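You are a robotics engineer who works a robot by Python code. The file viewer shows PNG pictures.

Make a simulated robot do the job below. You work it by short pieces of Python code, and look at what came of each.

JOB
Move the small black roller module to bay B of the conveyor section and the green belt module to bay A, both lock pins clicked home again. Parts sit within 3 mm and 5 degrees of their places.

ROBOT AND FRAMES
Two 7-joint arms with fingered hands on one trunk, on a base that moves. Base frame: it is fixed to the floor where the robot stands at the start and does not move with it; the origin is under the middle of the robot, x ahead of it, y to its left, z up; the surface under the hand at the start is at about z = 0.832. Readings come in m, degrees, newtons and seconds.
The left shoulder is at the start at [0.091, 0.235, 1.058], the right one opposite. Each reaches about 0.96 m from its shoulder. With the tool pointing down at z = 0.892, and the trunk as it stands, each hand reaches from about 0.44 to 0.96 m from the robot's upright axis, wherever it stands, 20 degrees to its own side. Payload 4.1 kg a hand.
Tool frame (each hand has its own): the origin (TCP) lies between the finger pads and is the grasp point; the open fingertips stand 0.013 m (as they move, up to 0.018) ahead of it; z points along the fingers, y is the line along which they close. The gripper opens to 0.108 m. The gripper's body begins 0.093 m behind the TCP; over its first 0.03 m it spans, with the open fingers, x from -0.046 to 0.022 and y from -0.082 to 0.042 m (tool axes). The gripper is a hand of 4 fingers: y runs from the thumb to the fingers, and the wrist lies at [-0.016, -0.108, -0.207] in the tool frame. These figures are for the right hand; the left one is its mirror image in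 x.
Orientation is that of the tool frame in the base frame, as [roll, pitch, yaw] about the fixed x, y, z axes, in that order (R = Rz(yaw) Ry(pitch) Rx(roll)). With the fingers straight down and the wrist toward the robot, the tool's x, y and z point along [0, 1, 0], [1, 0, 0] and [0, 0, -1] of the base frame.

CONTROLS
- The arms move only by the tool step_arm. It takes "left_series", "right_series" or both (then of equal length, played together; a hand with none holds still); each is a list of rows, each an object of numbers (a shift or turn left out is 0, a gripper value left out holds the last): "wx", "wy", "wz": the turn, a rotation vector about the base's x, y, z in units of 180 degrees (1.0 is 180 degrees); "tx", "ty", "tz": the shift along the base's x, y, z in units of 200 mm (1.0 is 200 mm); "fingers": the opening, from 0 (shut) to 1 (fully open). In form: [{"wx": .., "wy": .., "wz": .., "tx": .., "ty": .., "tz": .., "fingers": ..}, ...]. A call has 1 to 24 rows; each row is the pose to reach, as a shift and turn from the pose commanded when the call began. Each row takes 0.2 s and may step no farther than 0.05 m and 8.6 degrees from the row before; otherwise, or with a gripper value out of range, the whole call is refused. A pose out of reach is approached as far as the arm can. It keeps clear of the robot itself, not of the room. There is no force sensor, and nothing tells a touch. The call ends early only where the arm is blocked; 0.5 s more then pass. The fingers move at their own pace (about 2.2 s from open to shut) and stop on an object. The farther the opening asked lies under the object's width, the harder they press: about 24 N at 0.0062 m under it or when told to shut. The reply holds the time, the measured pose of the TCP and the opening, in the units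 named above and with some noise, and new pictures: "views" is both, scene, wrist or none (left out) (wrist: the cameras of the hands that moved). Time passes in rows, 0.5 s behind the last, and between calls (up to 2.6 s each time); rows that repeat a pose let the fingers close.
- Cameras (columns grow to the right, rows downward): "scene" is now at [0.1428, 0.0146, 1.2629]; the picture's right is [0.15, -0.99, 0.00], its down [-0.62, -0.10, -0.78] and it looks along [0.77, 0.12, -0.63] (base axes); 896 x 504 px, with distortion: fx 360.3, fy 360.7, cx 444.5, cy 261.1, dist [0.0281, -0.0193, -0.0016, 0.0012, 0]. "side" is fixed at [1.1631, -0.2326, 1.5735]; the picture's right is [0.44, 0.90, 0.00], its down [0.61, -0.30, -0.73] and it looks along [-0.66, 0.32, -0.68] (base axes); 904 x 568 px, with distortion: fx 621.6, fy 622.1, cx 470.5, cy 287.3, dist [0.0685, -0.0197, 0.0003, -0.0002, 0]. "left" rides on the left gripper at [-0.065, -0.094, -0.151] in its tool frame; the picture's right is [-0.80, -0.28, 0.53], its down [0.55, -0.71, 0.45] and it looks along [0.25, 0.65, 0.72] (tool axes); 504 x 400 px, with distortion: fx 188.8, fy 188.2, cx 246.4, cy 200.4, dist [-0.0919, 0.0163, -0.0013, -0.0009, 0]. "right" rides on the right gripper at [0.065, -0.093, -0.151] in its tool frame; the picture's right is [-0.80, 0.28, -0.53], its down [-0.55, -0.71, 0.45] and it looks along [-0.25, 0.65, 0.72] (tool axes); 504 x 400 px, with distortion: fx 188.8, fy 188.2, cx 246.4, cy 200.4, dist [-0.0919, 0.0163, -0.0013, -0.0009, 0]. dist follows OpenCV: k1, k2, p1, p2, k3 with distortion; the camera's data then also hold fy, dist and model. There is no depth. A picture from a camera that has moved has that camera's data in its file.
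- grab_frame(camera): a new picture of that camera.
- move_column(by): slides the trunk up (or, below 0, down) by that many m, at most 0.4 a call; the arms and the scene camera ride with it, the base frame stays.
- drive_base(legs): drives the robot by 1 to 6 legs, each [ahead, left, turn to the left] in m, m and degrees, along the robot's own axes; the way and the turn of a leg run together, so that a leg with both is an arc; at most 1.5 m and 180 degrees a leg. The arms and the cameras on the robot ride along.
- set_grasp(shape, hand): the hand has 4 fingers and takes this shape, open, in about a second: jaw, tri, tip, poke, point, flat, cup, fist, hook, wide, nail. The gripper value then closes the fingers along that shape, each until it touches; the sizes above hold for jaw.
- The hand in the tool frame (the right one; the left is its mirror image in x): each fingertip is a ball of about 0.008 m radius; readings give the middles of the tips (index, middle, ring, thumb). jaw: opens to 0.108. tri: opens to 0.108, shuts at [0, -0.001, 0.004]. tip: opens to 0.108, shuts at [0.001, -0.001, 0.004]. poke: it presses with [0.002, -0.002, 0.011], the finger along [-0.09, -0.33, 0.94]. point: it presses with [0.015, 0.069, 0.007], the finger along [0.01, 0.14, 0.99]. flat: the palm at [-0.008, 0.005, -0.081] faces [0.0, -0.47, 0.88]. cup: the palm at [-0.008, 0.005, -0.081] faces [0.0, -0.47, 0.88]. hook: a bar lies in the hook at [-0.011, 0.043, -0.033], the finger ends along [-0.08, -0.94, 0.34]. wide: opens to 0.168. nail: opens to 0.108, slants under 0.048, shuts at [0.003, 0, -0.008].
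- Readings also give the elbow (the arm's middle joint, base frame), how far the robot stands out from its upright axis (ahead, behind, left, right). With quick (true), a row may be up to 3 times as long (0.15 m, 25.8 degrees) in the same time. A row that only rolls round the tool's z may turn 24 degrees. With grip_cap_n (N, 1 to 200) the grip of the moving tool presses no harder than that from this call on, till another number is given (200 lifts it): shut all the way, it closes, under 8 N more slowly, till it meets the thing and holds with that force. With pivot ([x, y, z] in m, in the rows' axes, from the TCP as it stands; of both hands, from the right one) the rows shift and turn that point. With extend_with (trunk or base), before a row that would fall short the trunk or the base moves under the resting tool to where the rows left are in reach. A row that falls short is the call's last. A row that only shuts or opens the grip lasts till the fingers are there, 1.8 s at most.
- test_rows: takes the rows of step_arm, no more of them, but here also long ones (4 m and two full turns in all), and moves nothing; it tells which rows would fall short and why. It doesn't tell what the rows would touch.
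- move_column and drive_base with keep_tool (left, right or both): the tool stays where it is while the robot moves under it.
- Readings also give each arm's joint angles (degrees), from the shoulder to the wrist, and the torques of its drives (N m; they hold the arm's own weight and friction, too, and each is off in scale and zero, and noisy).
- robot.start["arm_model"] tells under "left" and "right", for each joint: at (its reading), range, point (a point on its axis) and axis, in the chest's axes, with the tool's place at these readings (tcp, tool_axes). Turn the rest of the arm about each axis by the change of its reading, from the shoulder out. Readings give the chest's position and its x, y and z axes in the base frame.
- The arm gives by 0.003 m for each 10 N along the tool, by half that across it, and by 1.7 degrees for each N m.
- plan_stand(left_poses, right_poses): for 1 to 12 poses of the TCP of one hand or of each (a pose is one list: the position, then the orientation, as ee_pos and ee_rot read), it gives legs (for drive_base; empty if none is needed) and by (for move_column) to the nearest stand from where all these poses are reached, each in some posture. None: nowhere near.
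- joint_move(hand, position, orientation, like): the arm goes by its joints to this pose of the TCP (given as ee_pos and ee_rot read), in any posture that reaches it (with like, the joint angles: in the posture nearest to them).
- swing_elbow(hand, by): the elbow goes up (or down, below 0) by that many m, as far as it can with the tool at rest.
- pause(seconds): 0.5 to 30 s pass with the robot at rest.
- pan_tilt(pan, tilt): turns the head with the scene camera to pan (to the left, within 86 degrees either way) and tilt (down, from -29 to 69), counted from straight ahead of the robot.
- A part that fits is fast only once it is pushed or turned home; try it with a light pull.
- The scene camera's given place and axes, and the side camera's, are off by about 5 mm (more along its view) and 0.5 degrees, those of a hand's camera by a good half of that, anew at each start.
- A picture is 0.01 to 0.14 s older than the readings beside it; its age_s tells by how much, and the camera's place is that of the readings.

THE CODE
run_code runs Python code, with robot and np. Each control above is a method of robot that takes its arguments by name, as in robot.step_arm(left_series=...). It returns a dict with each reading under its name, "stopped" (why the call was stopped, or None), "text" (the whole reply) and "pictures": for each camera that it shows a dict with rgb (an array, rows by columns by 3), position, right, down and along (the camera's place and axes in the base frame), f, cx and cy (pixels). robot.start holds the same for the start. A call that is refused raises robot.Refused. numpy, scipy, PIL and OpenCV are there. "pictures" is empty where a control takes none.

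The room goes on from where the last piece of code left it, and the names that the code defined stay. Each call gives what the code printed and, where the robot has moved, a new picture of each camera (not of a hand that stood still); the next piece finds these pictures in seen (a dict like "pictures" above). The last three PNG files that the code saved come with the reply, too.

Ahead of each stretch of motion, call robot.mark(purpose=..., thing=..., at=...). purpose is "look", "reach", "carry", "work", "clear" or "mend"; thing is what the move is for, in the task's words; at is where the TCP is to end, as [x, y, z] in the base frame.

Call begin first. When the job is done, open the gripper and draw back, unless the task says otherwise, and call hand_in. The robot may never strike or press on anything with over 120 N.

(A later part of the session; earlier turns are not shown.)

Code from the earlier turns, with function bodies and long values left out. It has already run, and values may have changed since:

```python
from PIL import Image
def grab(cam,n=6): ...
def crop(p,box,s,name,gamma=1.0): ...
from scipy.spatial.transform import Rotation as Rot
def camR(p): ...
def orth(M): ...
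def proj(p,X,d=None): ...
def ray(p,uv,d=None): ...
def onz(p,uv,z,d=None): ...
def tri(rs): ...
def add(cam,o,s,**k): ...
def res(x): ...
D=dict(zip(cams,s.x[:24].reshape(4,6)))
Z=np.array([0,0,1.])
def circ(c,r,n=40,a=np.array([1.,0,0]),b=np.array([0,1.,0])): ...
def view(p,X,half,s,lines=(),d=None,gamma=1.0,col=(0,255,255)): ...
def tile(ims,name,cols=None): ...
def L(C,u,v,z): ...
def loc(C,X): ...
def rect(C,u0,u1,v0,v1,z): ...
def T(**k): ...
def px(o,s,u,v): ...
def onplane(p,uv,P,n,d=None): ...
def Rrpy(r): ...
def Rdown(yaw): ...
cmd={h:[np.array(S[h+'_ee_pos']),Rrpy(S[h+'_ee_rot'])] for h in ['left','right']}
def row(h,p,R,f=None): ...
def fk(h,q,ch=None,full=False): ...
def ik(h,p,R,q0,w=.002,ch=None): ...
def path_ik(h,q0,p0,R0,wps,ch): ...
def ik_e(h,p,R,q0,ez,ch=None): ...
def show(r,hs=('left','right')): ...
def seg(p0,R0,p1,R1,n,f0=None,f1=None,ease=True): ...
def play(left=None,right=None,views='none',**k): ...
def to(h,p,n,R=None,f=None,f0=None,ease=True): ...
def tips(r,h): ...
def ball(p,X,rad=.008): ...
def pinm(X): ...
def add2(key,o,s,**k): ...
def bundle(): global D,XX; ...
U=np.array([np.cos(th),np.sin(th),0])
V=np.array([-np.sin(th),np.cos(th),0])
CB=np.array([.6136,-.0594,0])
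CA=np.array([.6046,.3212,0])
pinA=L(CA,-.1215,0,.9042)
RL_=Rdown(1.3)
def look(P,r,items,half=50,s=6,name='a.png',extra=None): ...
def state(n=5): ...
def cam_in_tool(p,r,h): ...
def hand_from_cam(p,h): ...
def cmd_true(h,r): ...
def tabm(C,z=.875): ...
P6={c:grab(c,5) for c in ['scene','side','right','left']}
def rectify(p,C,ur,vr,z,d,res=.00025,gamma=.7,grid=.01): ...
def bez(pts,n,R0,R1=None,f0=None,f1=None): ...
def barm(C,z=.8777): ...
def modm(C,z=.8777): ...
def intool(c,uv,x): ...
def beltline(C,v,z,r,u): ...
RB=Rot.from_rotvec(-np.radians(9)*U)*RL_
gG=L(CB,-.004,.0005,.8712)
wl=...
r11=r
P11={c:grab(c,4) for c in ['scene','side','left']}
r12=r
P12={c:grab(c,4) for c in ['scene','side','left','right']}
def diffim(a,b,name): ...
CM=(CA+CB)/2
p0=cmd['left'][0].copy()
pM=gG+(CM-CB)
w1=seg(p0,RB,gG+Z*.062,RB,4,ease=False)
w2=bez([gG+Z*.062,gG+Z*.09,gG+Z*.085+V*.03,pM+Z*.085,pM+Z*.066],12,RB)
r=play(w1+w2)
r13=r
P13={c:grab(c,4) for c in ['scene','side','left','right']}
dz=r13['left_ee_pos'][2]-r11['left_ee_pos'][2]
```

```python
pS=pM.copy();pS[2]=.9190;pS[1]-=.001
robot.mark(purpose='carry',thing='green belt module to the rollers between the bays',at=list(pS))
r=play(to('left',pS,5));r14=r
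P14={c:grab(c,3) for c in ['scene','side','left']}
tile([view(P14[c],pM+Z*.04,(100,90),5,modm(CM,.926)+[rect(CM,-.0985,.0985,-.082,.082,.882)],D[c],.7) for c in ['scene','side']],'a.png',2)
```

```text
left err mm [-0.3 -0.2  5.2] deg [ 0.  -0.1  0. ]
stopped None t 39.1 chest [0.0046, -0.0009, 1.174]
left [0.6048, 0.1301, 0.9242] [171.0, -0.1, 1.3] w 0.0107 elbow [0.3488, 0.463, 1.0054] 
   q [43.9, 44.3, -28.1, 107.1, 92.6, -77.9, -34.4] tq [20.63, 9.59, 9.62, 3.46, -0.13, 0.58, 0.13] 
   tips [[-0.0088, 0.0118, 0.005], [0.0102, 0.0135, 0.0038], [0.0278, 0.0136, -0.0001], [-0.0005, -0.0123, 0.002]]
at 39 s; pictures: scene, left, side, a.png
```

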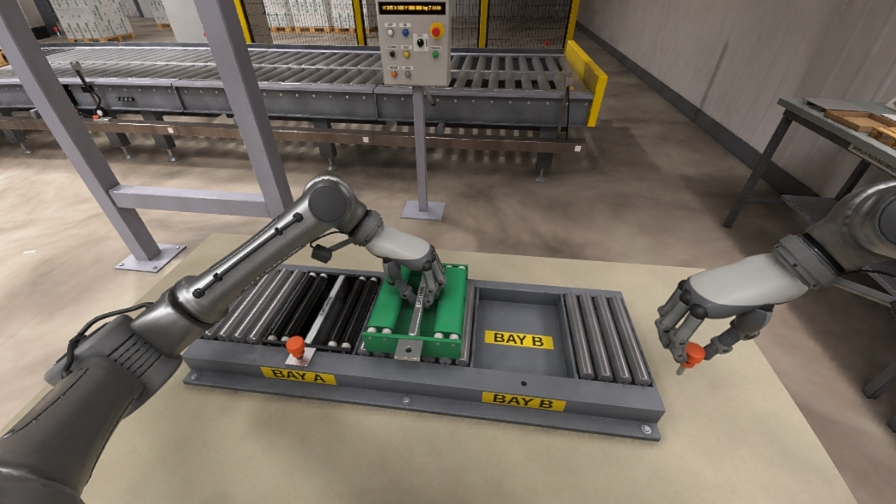

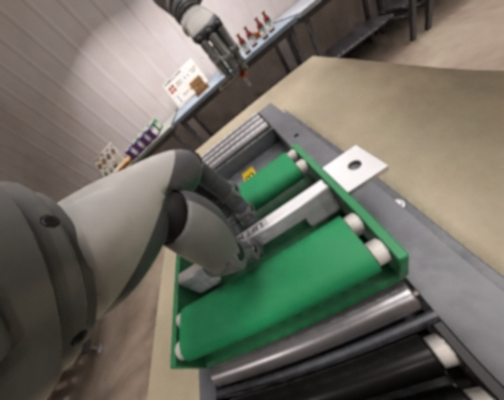

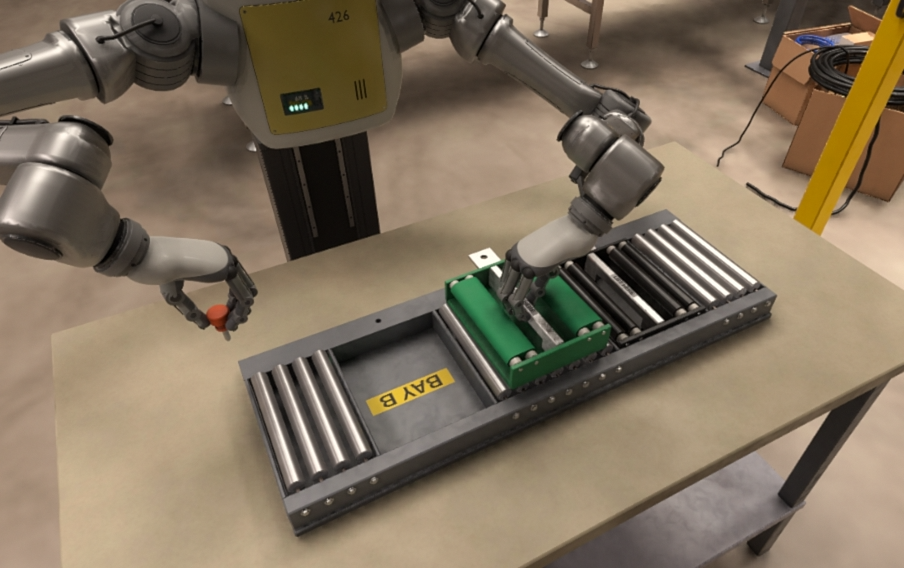

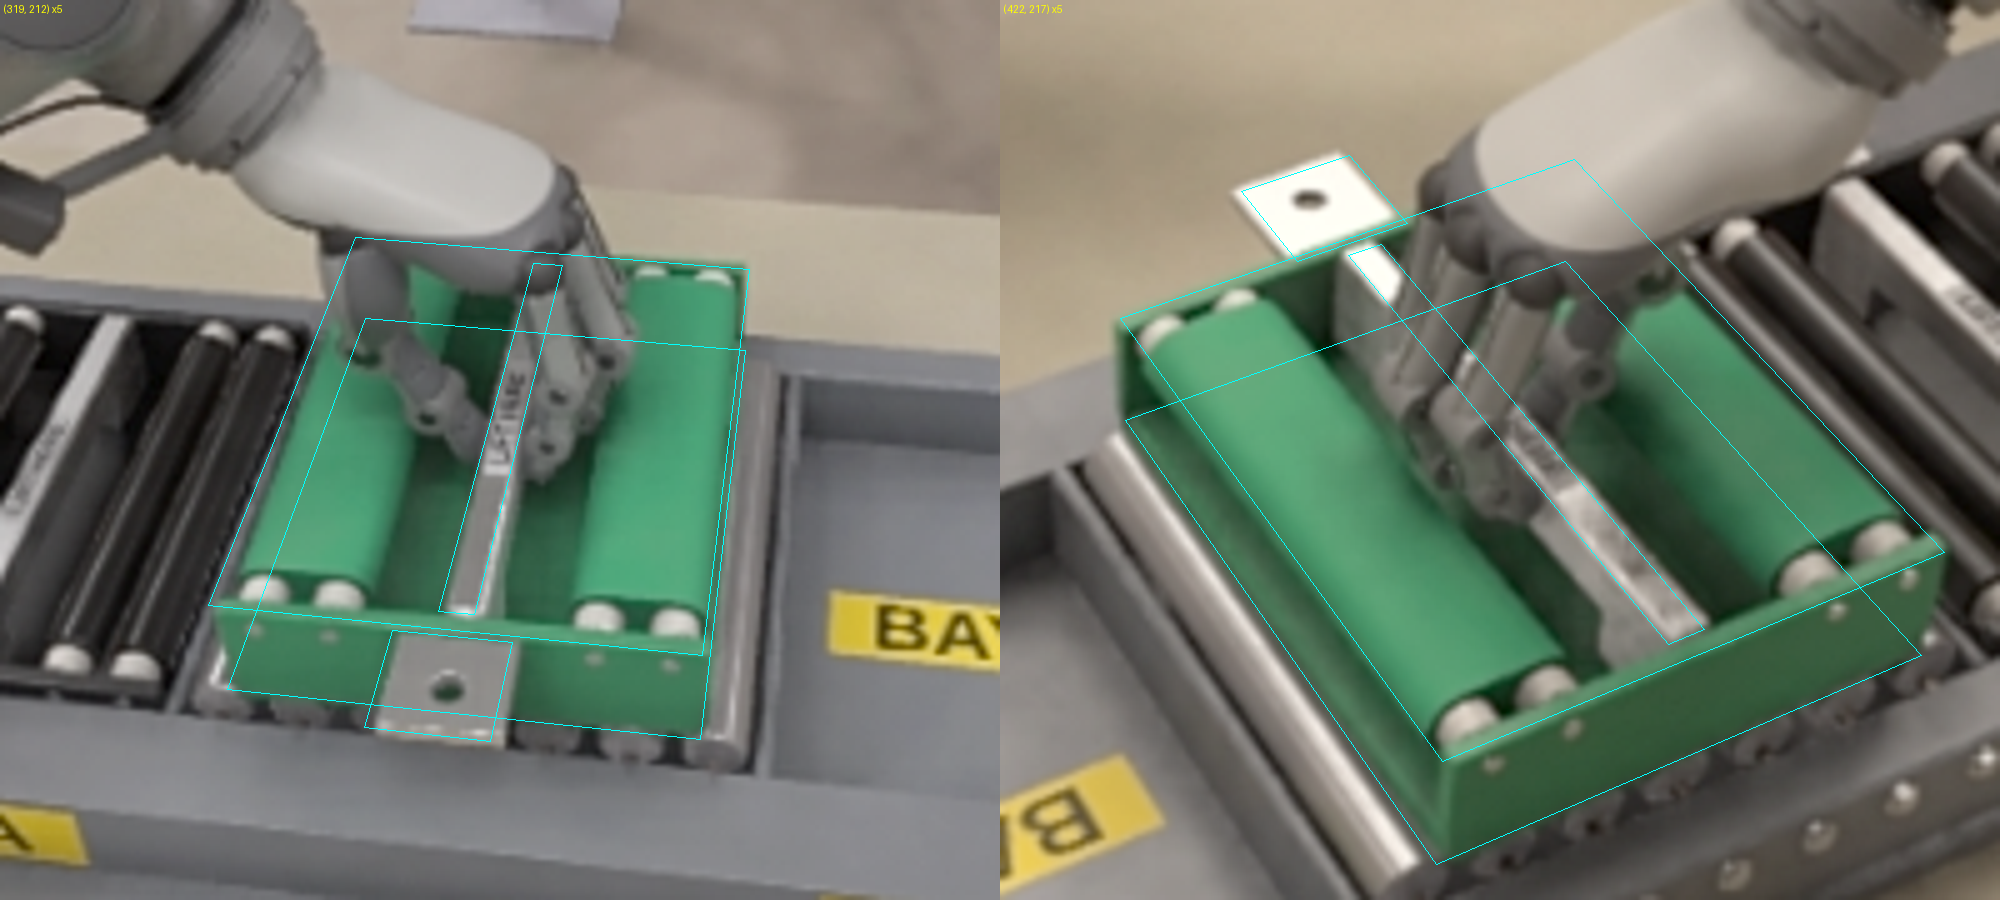

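```python
p1=pS.copy();p1[2]=.9228
robot.mark(purpose='clear',thing='green belt module',at=list(p1+Z*.04))
r=play([(p1,RB,.165),(p1,RB,.165),(p1+Z*.012,RB,.165),(p1+Z*.032,RB,.165)])
p0=cmd['left'][0].copy()
gA2=np.array([.4817,.319,.9105])
robot.mark(purpose='reach',thing='lock pin A',at=list(gA2))
wl=bez([p0,p0+[-.01,.015,.04],gA2+[.01,-.02,.10],gA2+Z*.03],11,RB,RL_,.165,.46)
r=play(wl);r15=r
P15={c:grab(c,4) for c in ['scene','side','left']}
tile([view(P15[c],CM+Z*.92,(100,90),5,modm(CM,.926),D[c],.7) for c in ['scene','side']],'a.png',2)
tile([view(P15[c],pinA+Z*.02,40,7,pinm(pinA+Z*.0095)+[ball(P15[c],t) for t in tips(r15,'left')],D[c],.7) for c in ['scene','side','left']],'b.png',3)
```

```text
left err mm [-1.7  0.5  0.9] deg [-0.1 -0.   0.1]
stopped None t 40.6 chest [0.0048, -0.0008, 1.1738]
left [0.6034, 0.1308, 0.9557] [170.9, 0.0, 1.4] w 0.018 elbow [0.3514, 0.4627, 1.0191] 
   q [46.1, 45.4, -26.7, 108.3, 94.7, -79.4, -31.7] tq [21.46, 9.63, 10.02, 3.34, -0.12, 0.72, 0.05] 
   tips [[-0.0097, 0.0165, 0.0043], [0.0103, 0.0149, 0.0034], [0.0286, 0.0169, -0.0005], [0.0005, -0.0173, 0.0028]]
left err mm [-1.2 -1.1 -0.7] deg [-0.   0.1  0.2]
stopped None t 43.3 chest [0.0038, -0.0002, 1.1721]
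left [0.4805, 0.3179, 0.9398] [180.0, 0.1, 1.5] w 0.0489 elbow [0.2, 0.5867, 1.0648] 
   q [22.3, 69.1, -9.3, 123.7, 106.3, -83.0, -41.2] tq [14.22, 15.68, 9.9, 1.95, -0.25, 0.44, 0.13] 
   tips [[-0.0092, 0.0322, 0.0044], [0.0087, 0.0327, 0.0036], [0.0279, 0.0331, 0.0004], [0.0031, -0.0325, 0.0035]]
at 43 s; pictures: scene, left, side, a.png, b.png
```

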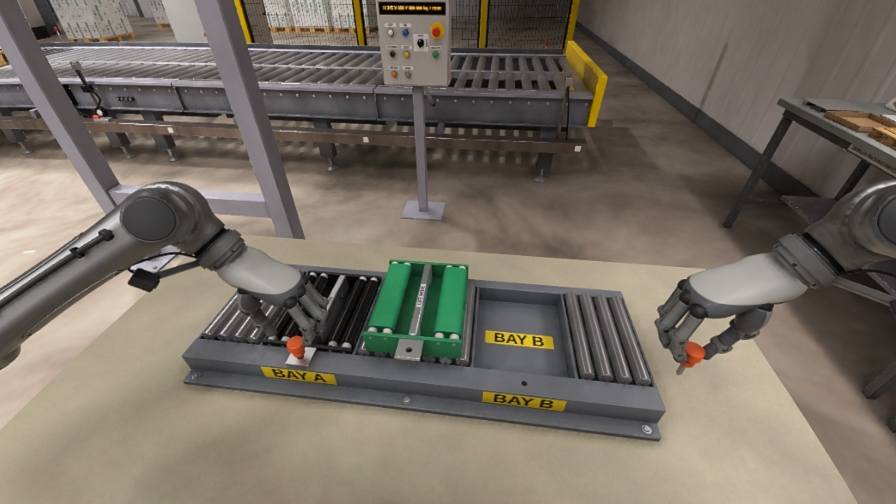

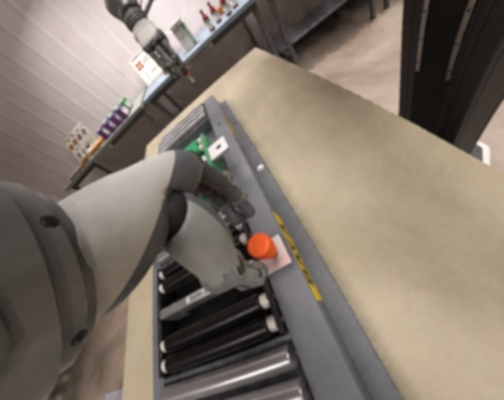

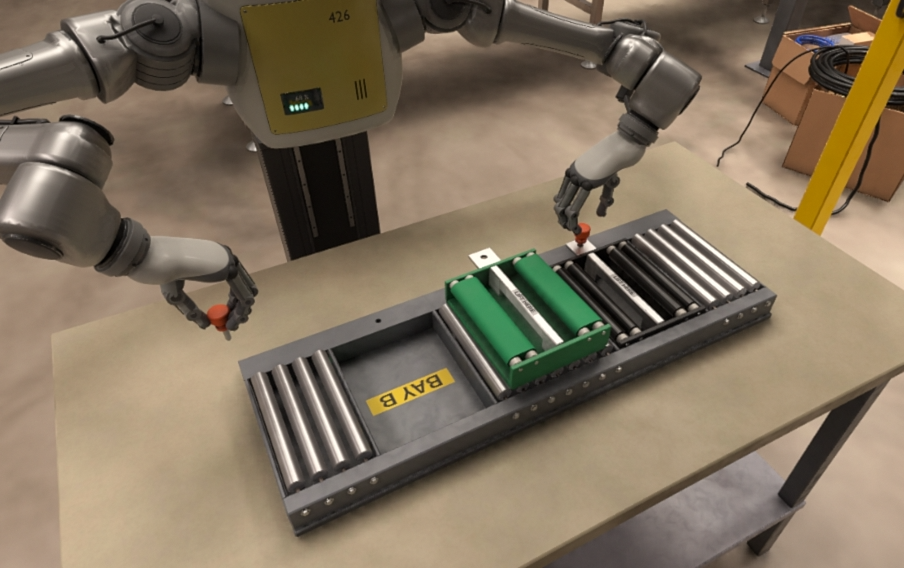

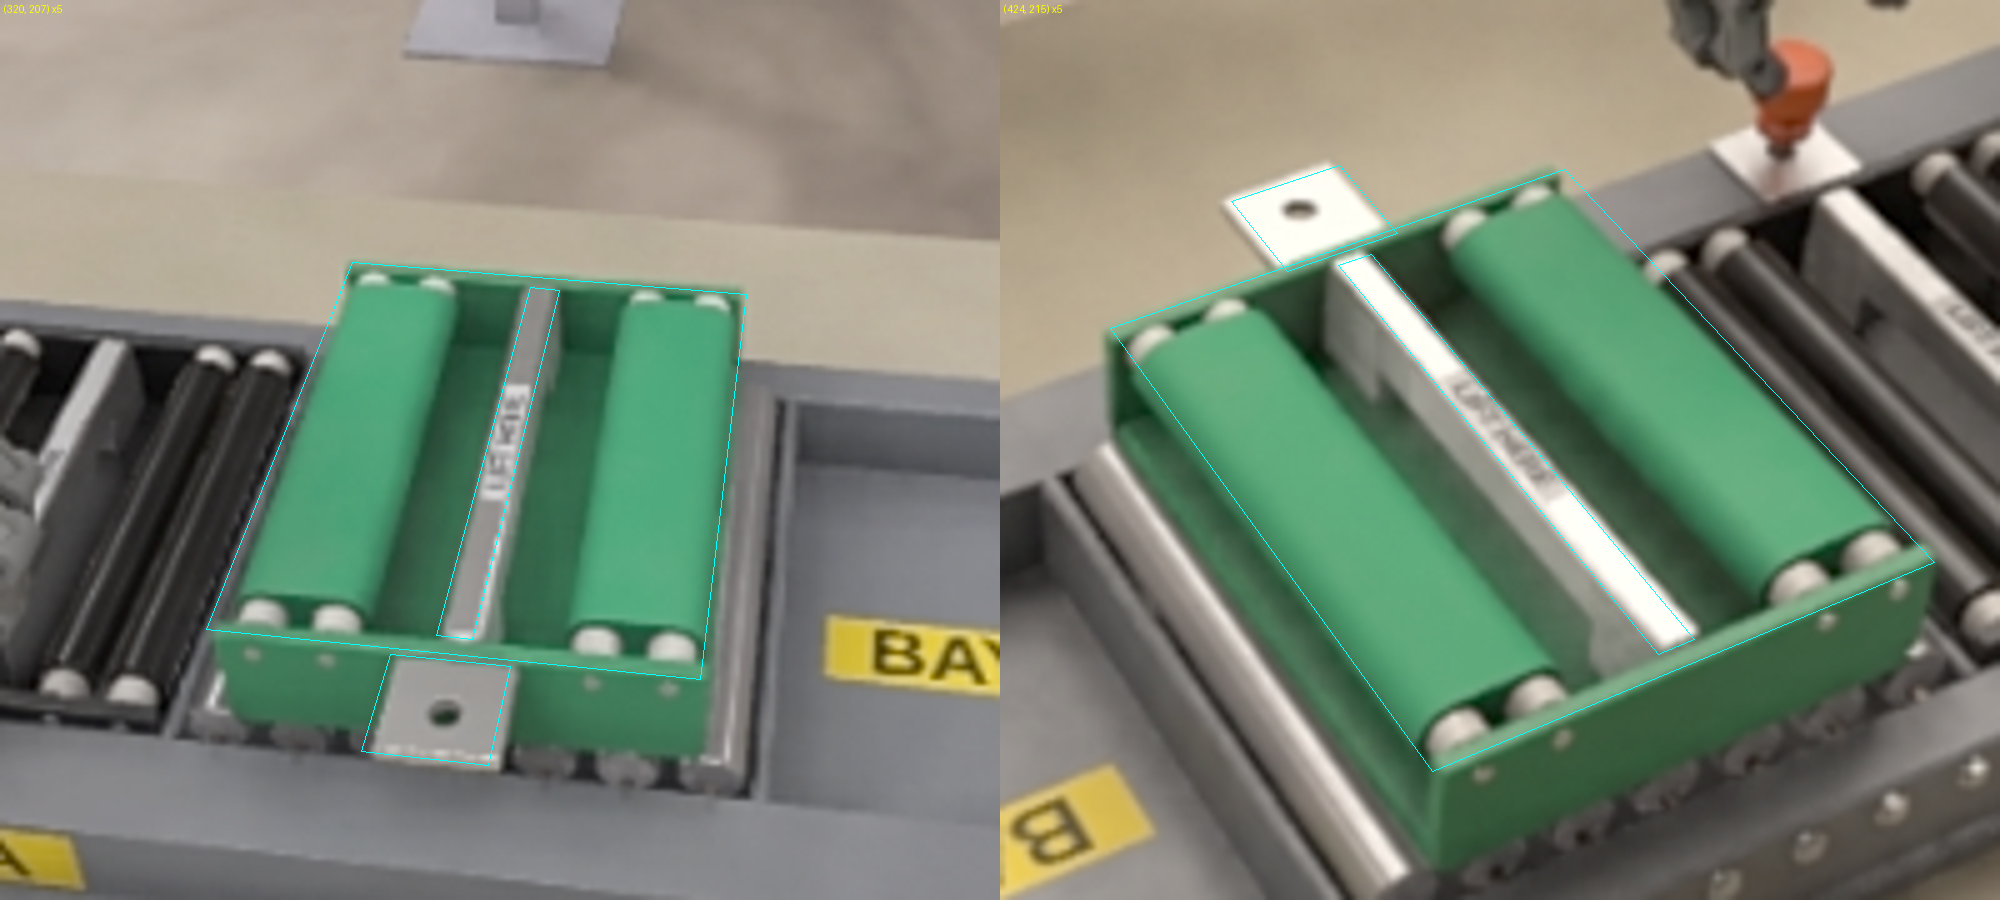

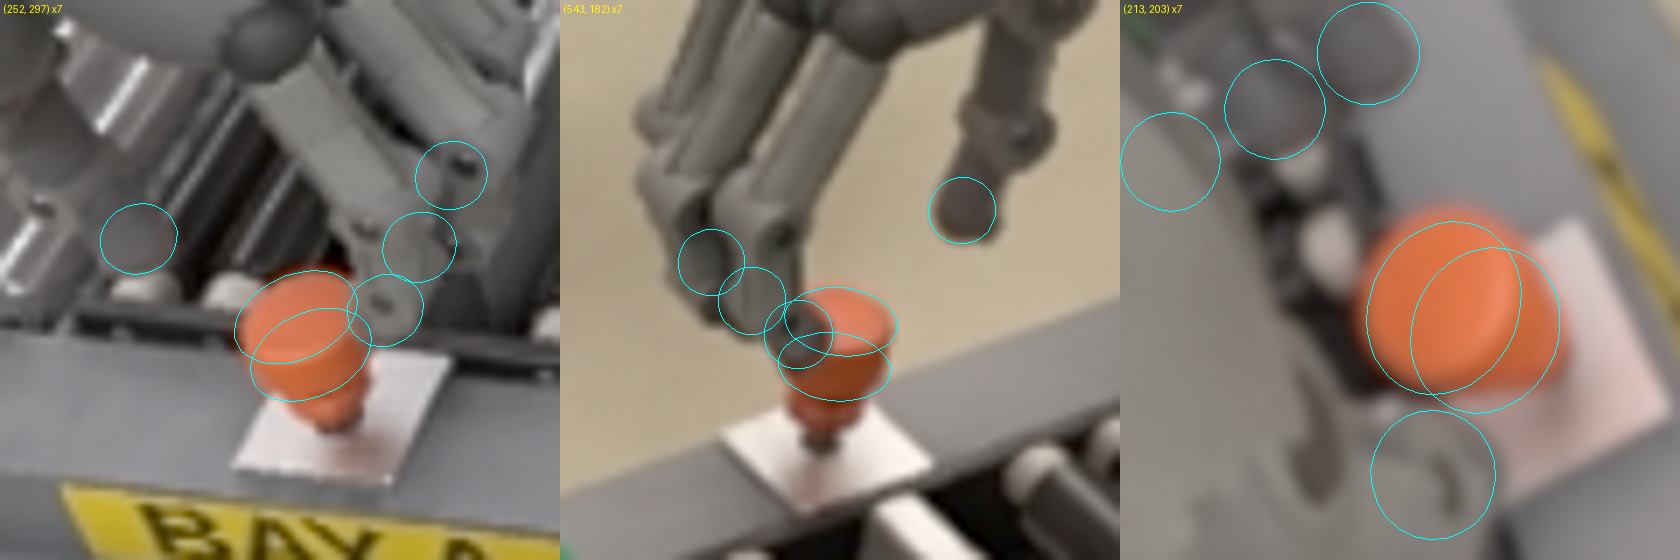

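```python
def T2(P,**k): return tri([ray(P[c],uv,D[c]) for c,uv in k.items()])
holeG=T2(P15,scene=px((320,207),5,444,714),side=px((424,215),5,299,209));print('holeG',holeG,loc(CM,holeG))
print('bar',loc(CM,T2(P15,scene=px((320,207),5,459,637),side=px((424,215),5,348,258))),loc(CM,T2(P15,scene=px((320,207),5,543,287),side=px((424,215),5,676,642))))
holeA0=T2(P6,scene=px((263,313),9,337,970-576),side=px((550,199),9,848-576,993-576));print('holeA',holeA0)
holeB0=T2(P6,scene=px((495,338),9,273,388),side=px((343,272),9,891-576,415));print('holeB',holeB0)
robot.mark(purpose='reach',thing='lock pin A',at=list(gA2))
r=play(to('left',gA2,4,f=.44)+[(gA2,RL_,.44),(gA2,RL_,0.)]);r16=r
hov=np.array([holeG[0],holeG[1],.987])+(np.array([.482,.3185,0])-np.r_[holeA0[:2],0])
robot.mark(purpose='carry',thing='lock pin A into the tab of the green belt module',at=list(hov-Z*.03))
w1=seg(gA2,RL_,gA2+Z*.035,RL_,4,ease=False)
w2=bez([gA2+Z*.035,gA2+Z*.11,hov+[0,.03,.045],hov],11,RL_)
r=play(w1+w2);r17=r
P17={c:grab(c,5) for c in ['scene','side','left','right']}
tile([view(P17[c],holeG+Z*.025,32,9,[circ(holeG,.005)],D[c],.7) for c in ['scene','side','left','right']],'a.png',2)
```

```text
holeG [0.4872 0.1249 0.9255] [-0.122  -0.0032  0.9255]
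bar [-0.0922 -0.0019  0.9271] [0.0908 0.0003 0.9274]
holeA [0.4826 0.318  0.8749]
holeB [ 0.4924 -0.0623  0.8751]
left err mm [-0.8 -0.4 -0.2] deg [-0.   0.1  0.2]
stopped None t 46.5 chest [0.0036, -0.0004, 1.1721]
left [0.4809, 0.3186, 0.9103] [180.0, 0.1, 1.5] w 0.0191 elbow [0.1925, 0.5803, 1.0471] 
   q [20.3, 67.5, -11.2, 123.1, 103.3, -81.6, -43.2] tq [13.52, 15.25, 10.22, 1.82, -0.54, 0.32, 0.04] 
   tips [[-0.0091, 0.0149, 0.0056], [0.0102, 0.0179, 0.0039], [0.0283, 0.0115, 0.0003], [0.0016, -0.0185, 0.0024]]
left err mm [-0.8  0.7 -0.7] deg [0.1 0.1 0.2]
stopped None t 50.7 chest [0.0046, -0.001, 1.172]
left [0.4858, 0.1261, 0.9863] [-179.9, 0.1, 1.5] w 0.0161 elbow [0.3333, 0.4991, 1.0487] 
   q [45.8, 53.4, -28.5, 132.7, 93.1, -81.6, -10.8] tq [17.79, 8.6, 9.67, 1.6, -0.65, 0.73, 0.13] 
   tips [[-0.0089, 0.0129, 0.0049], [0.0097, 0.0165, 0.0035], [0.0282, 0.0093, 0.0], [0.0006, -0.0191, 0.0021]]
at 51 s; pictures: scene, left, side, a.png
```

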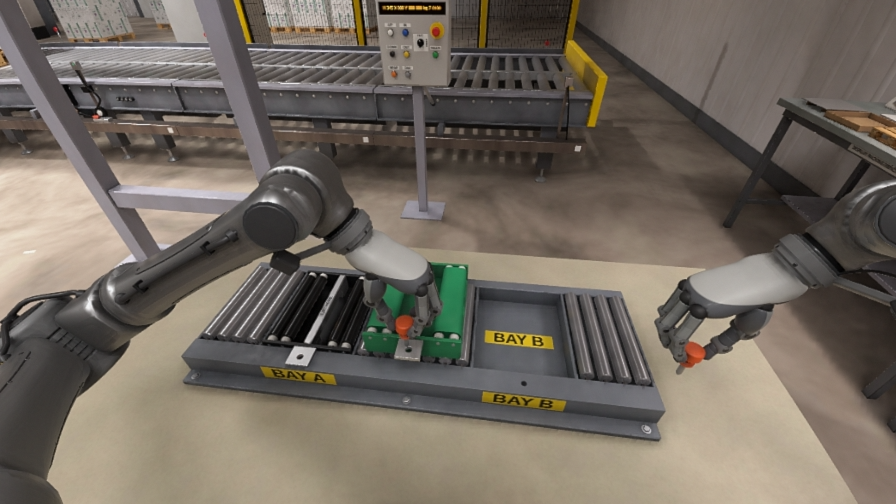

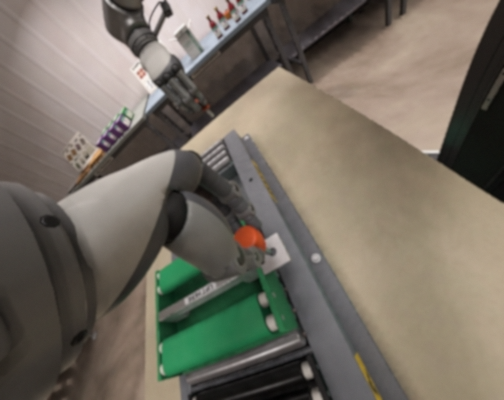

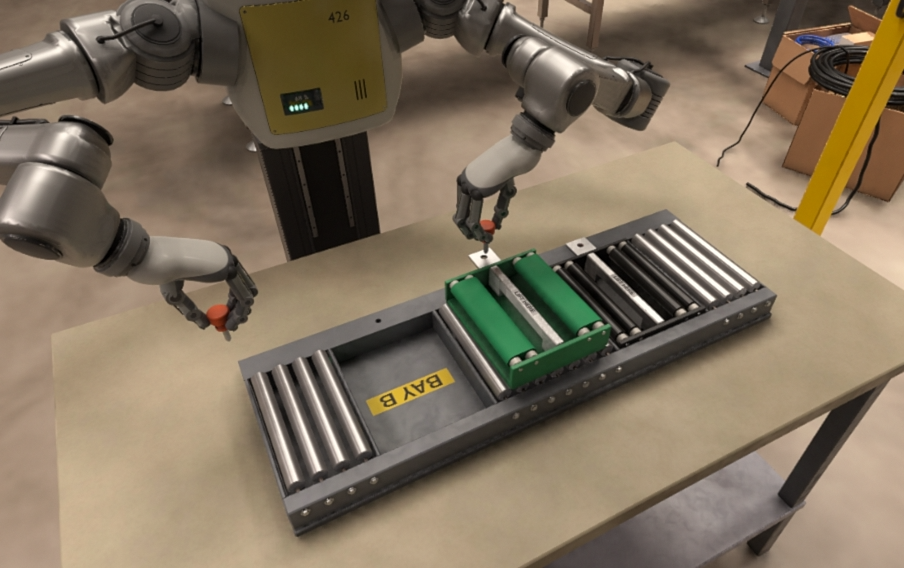

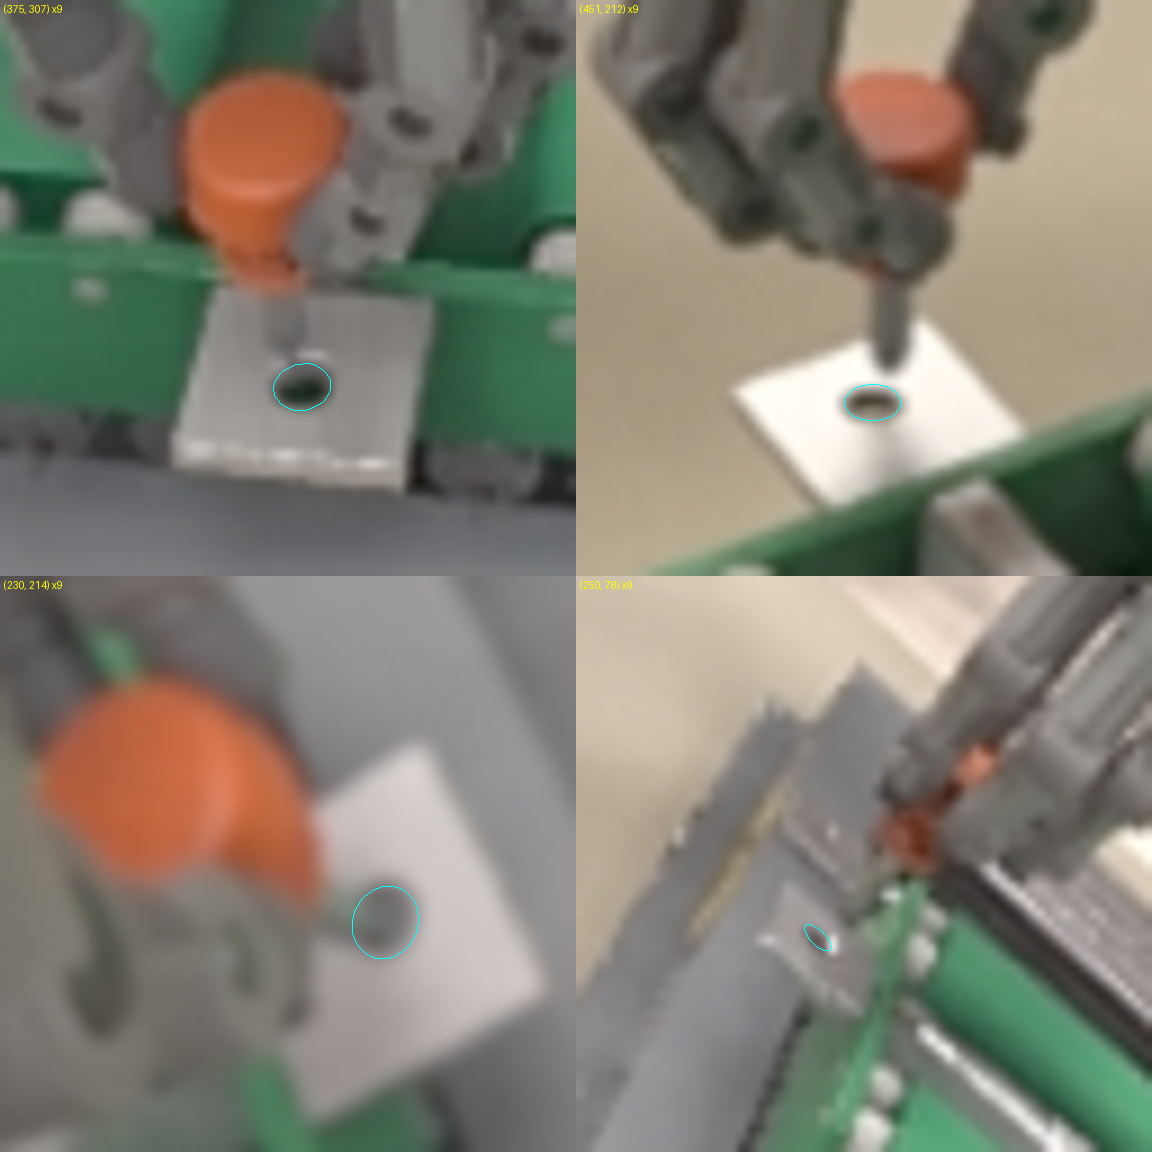

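```python
def pin_lines(top,ax,p):
    ax=ax/np.linalg.norm(ax);a=np.cross(ax,[1,0,0]);a/=np.linalg.norm(a);b=np.cross(ax,a)
    return [circ(top+ax*s,rr,30,a,b) for s,rr in [(0,.0137),(.014,.0137),(.029,.009),(.048,.004),(.055,.0015)]]
top=T2(P17,scene=px((375,307),9,263,133),side=px((451,212),9,900-576,117),left=px((230,214),9,142,782-576))
tip=T2(P17,scene=px((375,307),9,287,343),side=px((451,212),9,889-576,366),right=px((250,78),9,852-576,908-576))
print(top,tip,tip-top,np.linalg.norm(tip-top),'tip-hole',tip-holeG)
tile([view(P17[c],holeG+Z*.025,24,14,[circ(holeG,.005)]+pin_lines(top,tip-top,P17[c]),D[c],.7) for c in ['scene','side','left','right']],'a.png',2)
```

```text
[0.4876 0.1273 0.9896] [0.4892 0.1273 0.9361] [ 0.0016 -0.     -0.0534] 0.053469867362471155 tip-hole [0.002  0.0024 0.0106]
at 51 s; pictures: a.png
```

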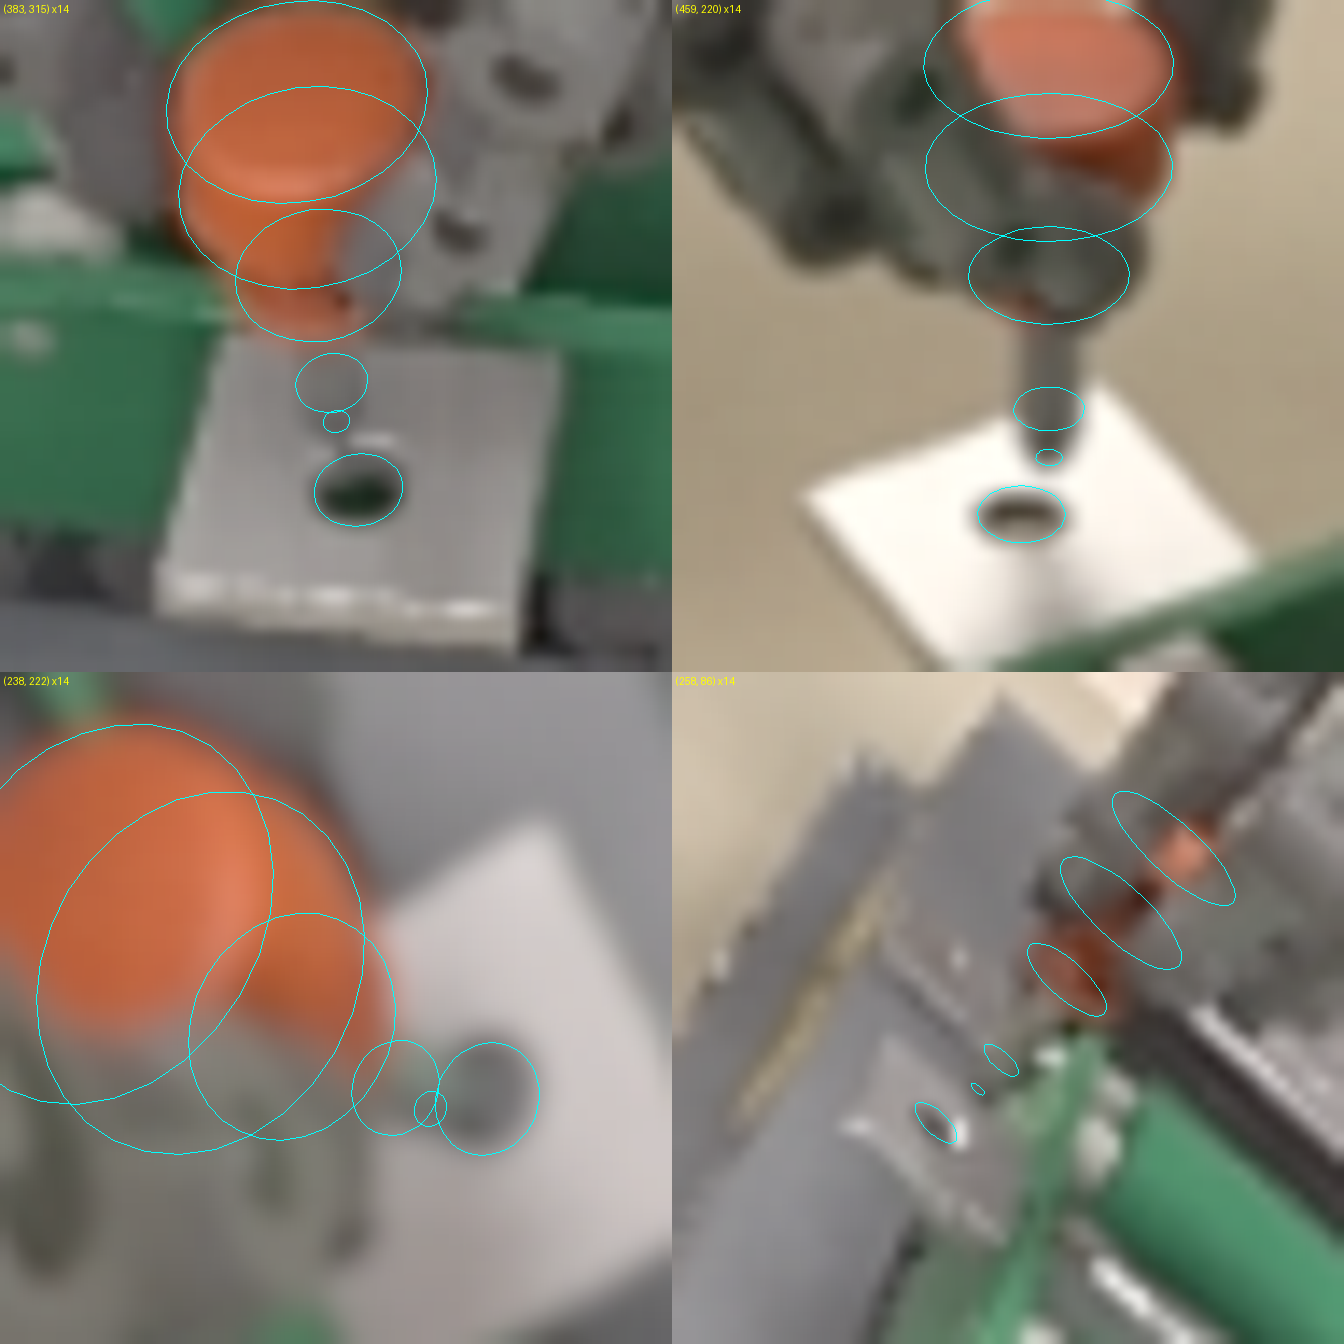

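```python
p0=cmd['left'][0].copy();pc=p0+[-.002,-.0026,0]
r=play([(p0+[-.0015,-.002,-.002],RL_,None),(pc-Z*.005,RL_,None),(pc-Z*.009,RL_,None),(pc-Z*.014,RL_,None),(pc-Z*.018,RL_,None)]);r18=r
P18={c:grab(c,4) for c in ['scene','side','left','right']}
tile([view(P18[c],holeG+Z*.015,24,12,[circ(holeG,.005)],D[c],.7) for c in ['scene','side','right']],'a.png',3)
```

```text
left err mm [-0.3 -0.4 -0.5] deg [0.1 0.1 0.2]
stopped None t 52.2 chest [0.0045, -0.001, 1.172]
left [0.4843, 0.1224, 0.9685] [-179.9, 0.1, 1.5] w 0.0166 elbow [0.3279, 0.5009, 1.0392] 
   q [44.1, 52.7, -30.0, 133.0, 90.6, -80.6, -11.4] tq [17.56, 9.24, 9.72, 1.99, -0.65, 0.68, 0.11] 
   tips [[-0.0089, 0.0129, 0.0049], [0.0097, 0.0165, 0.0035], [0.0282, 0.0093, 0.0], [0.0006, -0.0191, 0.0021]]
at 52 s; pictures: scene, left, side, a.png
```

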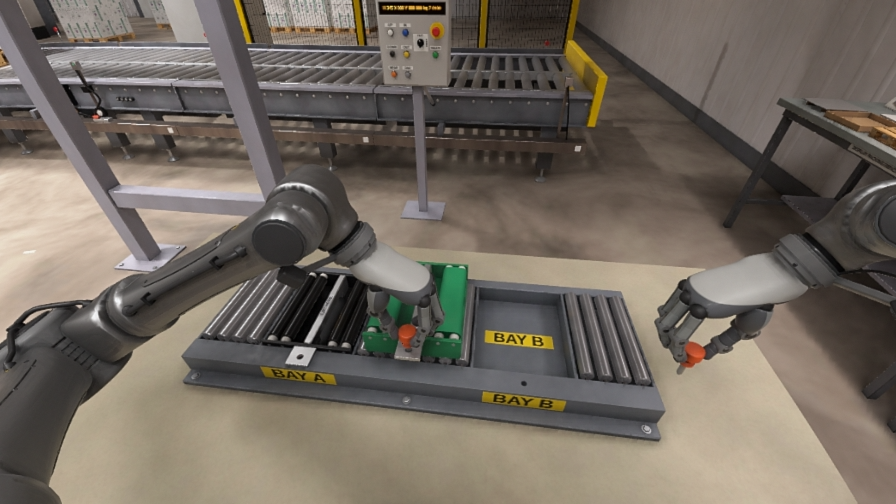

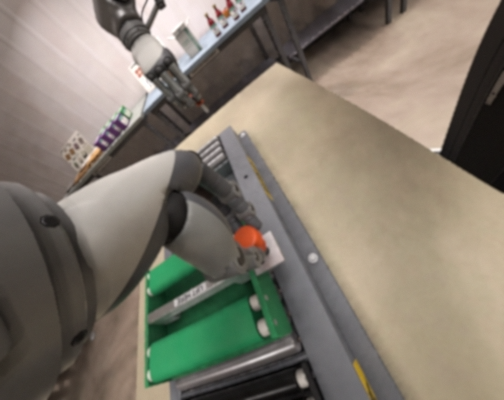

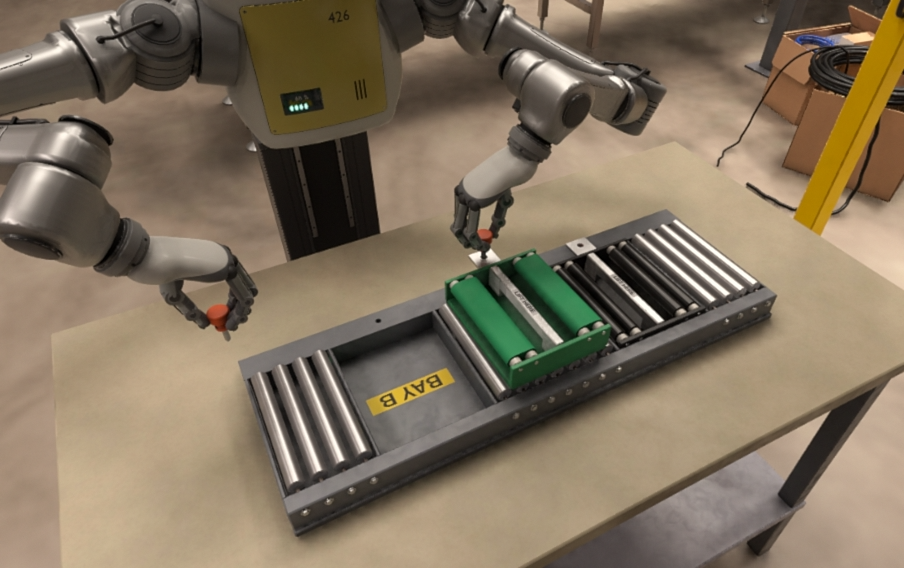

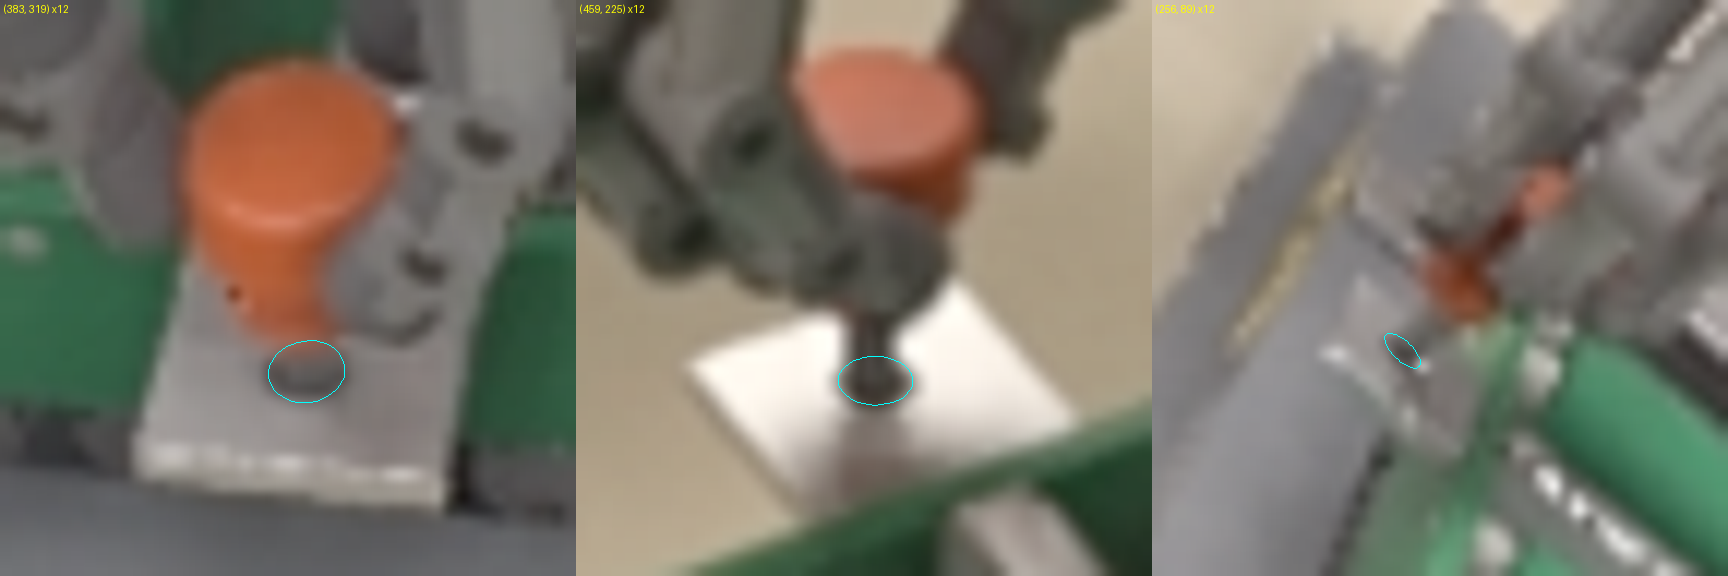

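```python
p1=cmd['left'][0]-Z*.016
r=play(to('left',p1,3)+[(p1,RL_,None),(p1,RL_,.40)])
robot.mark(purpose='clear',thing='lock pin A',at=list(p1+Z*.04))
w0=seg(p1,RL_,p1+Z*.036,RL_,2,None,.40,ease=False)
r=play(w0)
p0=cmd['left'][0].copy()
gK=L(CA,-.004,.0008,.8712)
robot.mark(purpose='reach',thing='lift bar of the black roller module',at=list(gK))
wl=bez([p0,p0+[.02,.04,.025],gK+[0,-.005,.15],gK+Z*.027],12,RL_,RB,.40,.195)
r=play(wl);r19=r
P19={c:grab(c,4) for c in ['scene','side','left']}
tile([view(P19[c],gK+Z*.01,50,6,modm(CA)+[ball(P19[c],t) for t in tips(r19,'left')],D[c],.6) for c in ['scene','side','left']]+[view(P19[c],holeG+Z*.015,25,12,pinm(holeG+Z*.0292),D[c],.7) for c in ['scene','side']],'a.png',3)
print(np.array([loc(CA,t) for t in tips(r,'left')]))
```

```text
left err mm [0.4 0.3 0.5] deg [0.1 0.1 0.2]
stopped None t 54.7 chest [0.0045, -0.001, 1.172]
left [0.485, 0.1231, 0.9535] [-179.9, 0.1, 1.5] w 0.0444 elbow [0.321, 0.4993, 1.0279] 
   q [42.6, 52.4, -31.0, 132.9, 88.8, -79.8, -12.5] tq [17.34, 8.65, 9.5, 2.05, -0.63, 0.71, 0.08] 
   tips [[-0.0082, 0.0291, 0.0037], [0.0101, 0.03, 0.0043], [0.0282, 0.0297, -0.0003], [0.0031, -0.0297, 0.0025]]
left err mm [-1.9 -0.6  0.3] deg [0.1 0.1 0.2]
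stopped None t 55.6 chest [0.0047, -0.0005, 1.1739]
left [0.4827, 0.1222, 0.9893] [-179.9, 0.1, 1.5] w 0.0444 elbow [0.3341, 0.4981, 1.0505] 
   q [45.9, 52.7, -28.2, 133.3, 92.8, -82.1, -9.8] tq [17.38, 9.22, 9.52, 1.15, -0.56, 0.73, 0.05] 
   tips [[-0.0082, 0.0291, 0.0037], [0.0101, 0.03, 0.0043], [0.0282, 0.0297, -0.0003], [0.0031, -0.0297, 0.0025]]
left err mm [ 2.2  2.4 -1.4] deg [-0.09 -0.3   0.2 ]
stopped None t 58.5 chest [0.0033, -0.0003, 1.1729]
left [0.6028, 0.3243, 0.8968] [170.9, -0.3, 1.5] w 0.0213 elbow [0.2777, 0.5293, 1.0266] 
   q [34.6, 56.7, -17.3, 94.8, 105.6, -85.7, -58.0] tq [18.67, 15.05, 10.45, 4.02, 0.14, 0.42, 0.06] 
   tips [[-0.0092, 0.017, 0.0041], [0.0097, 0.018, 0.0036], [0.0283, 0.0192, 0.0002], [0.0013, -0.019, 0.0028]]
[[-0.0109 -0.0143  0.8954]
 [ 0.008  -0.0152  0.8961]
 [ 0.0266 -0.0158  0.8998]
 [-0.0005  0.0215  0.891 ]]
at 59 s; pictures: scene, left, side, a.png
```

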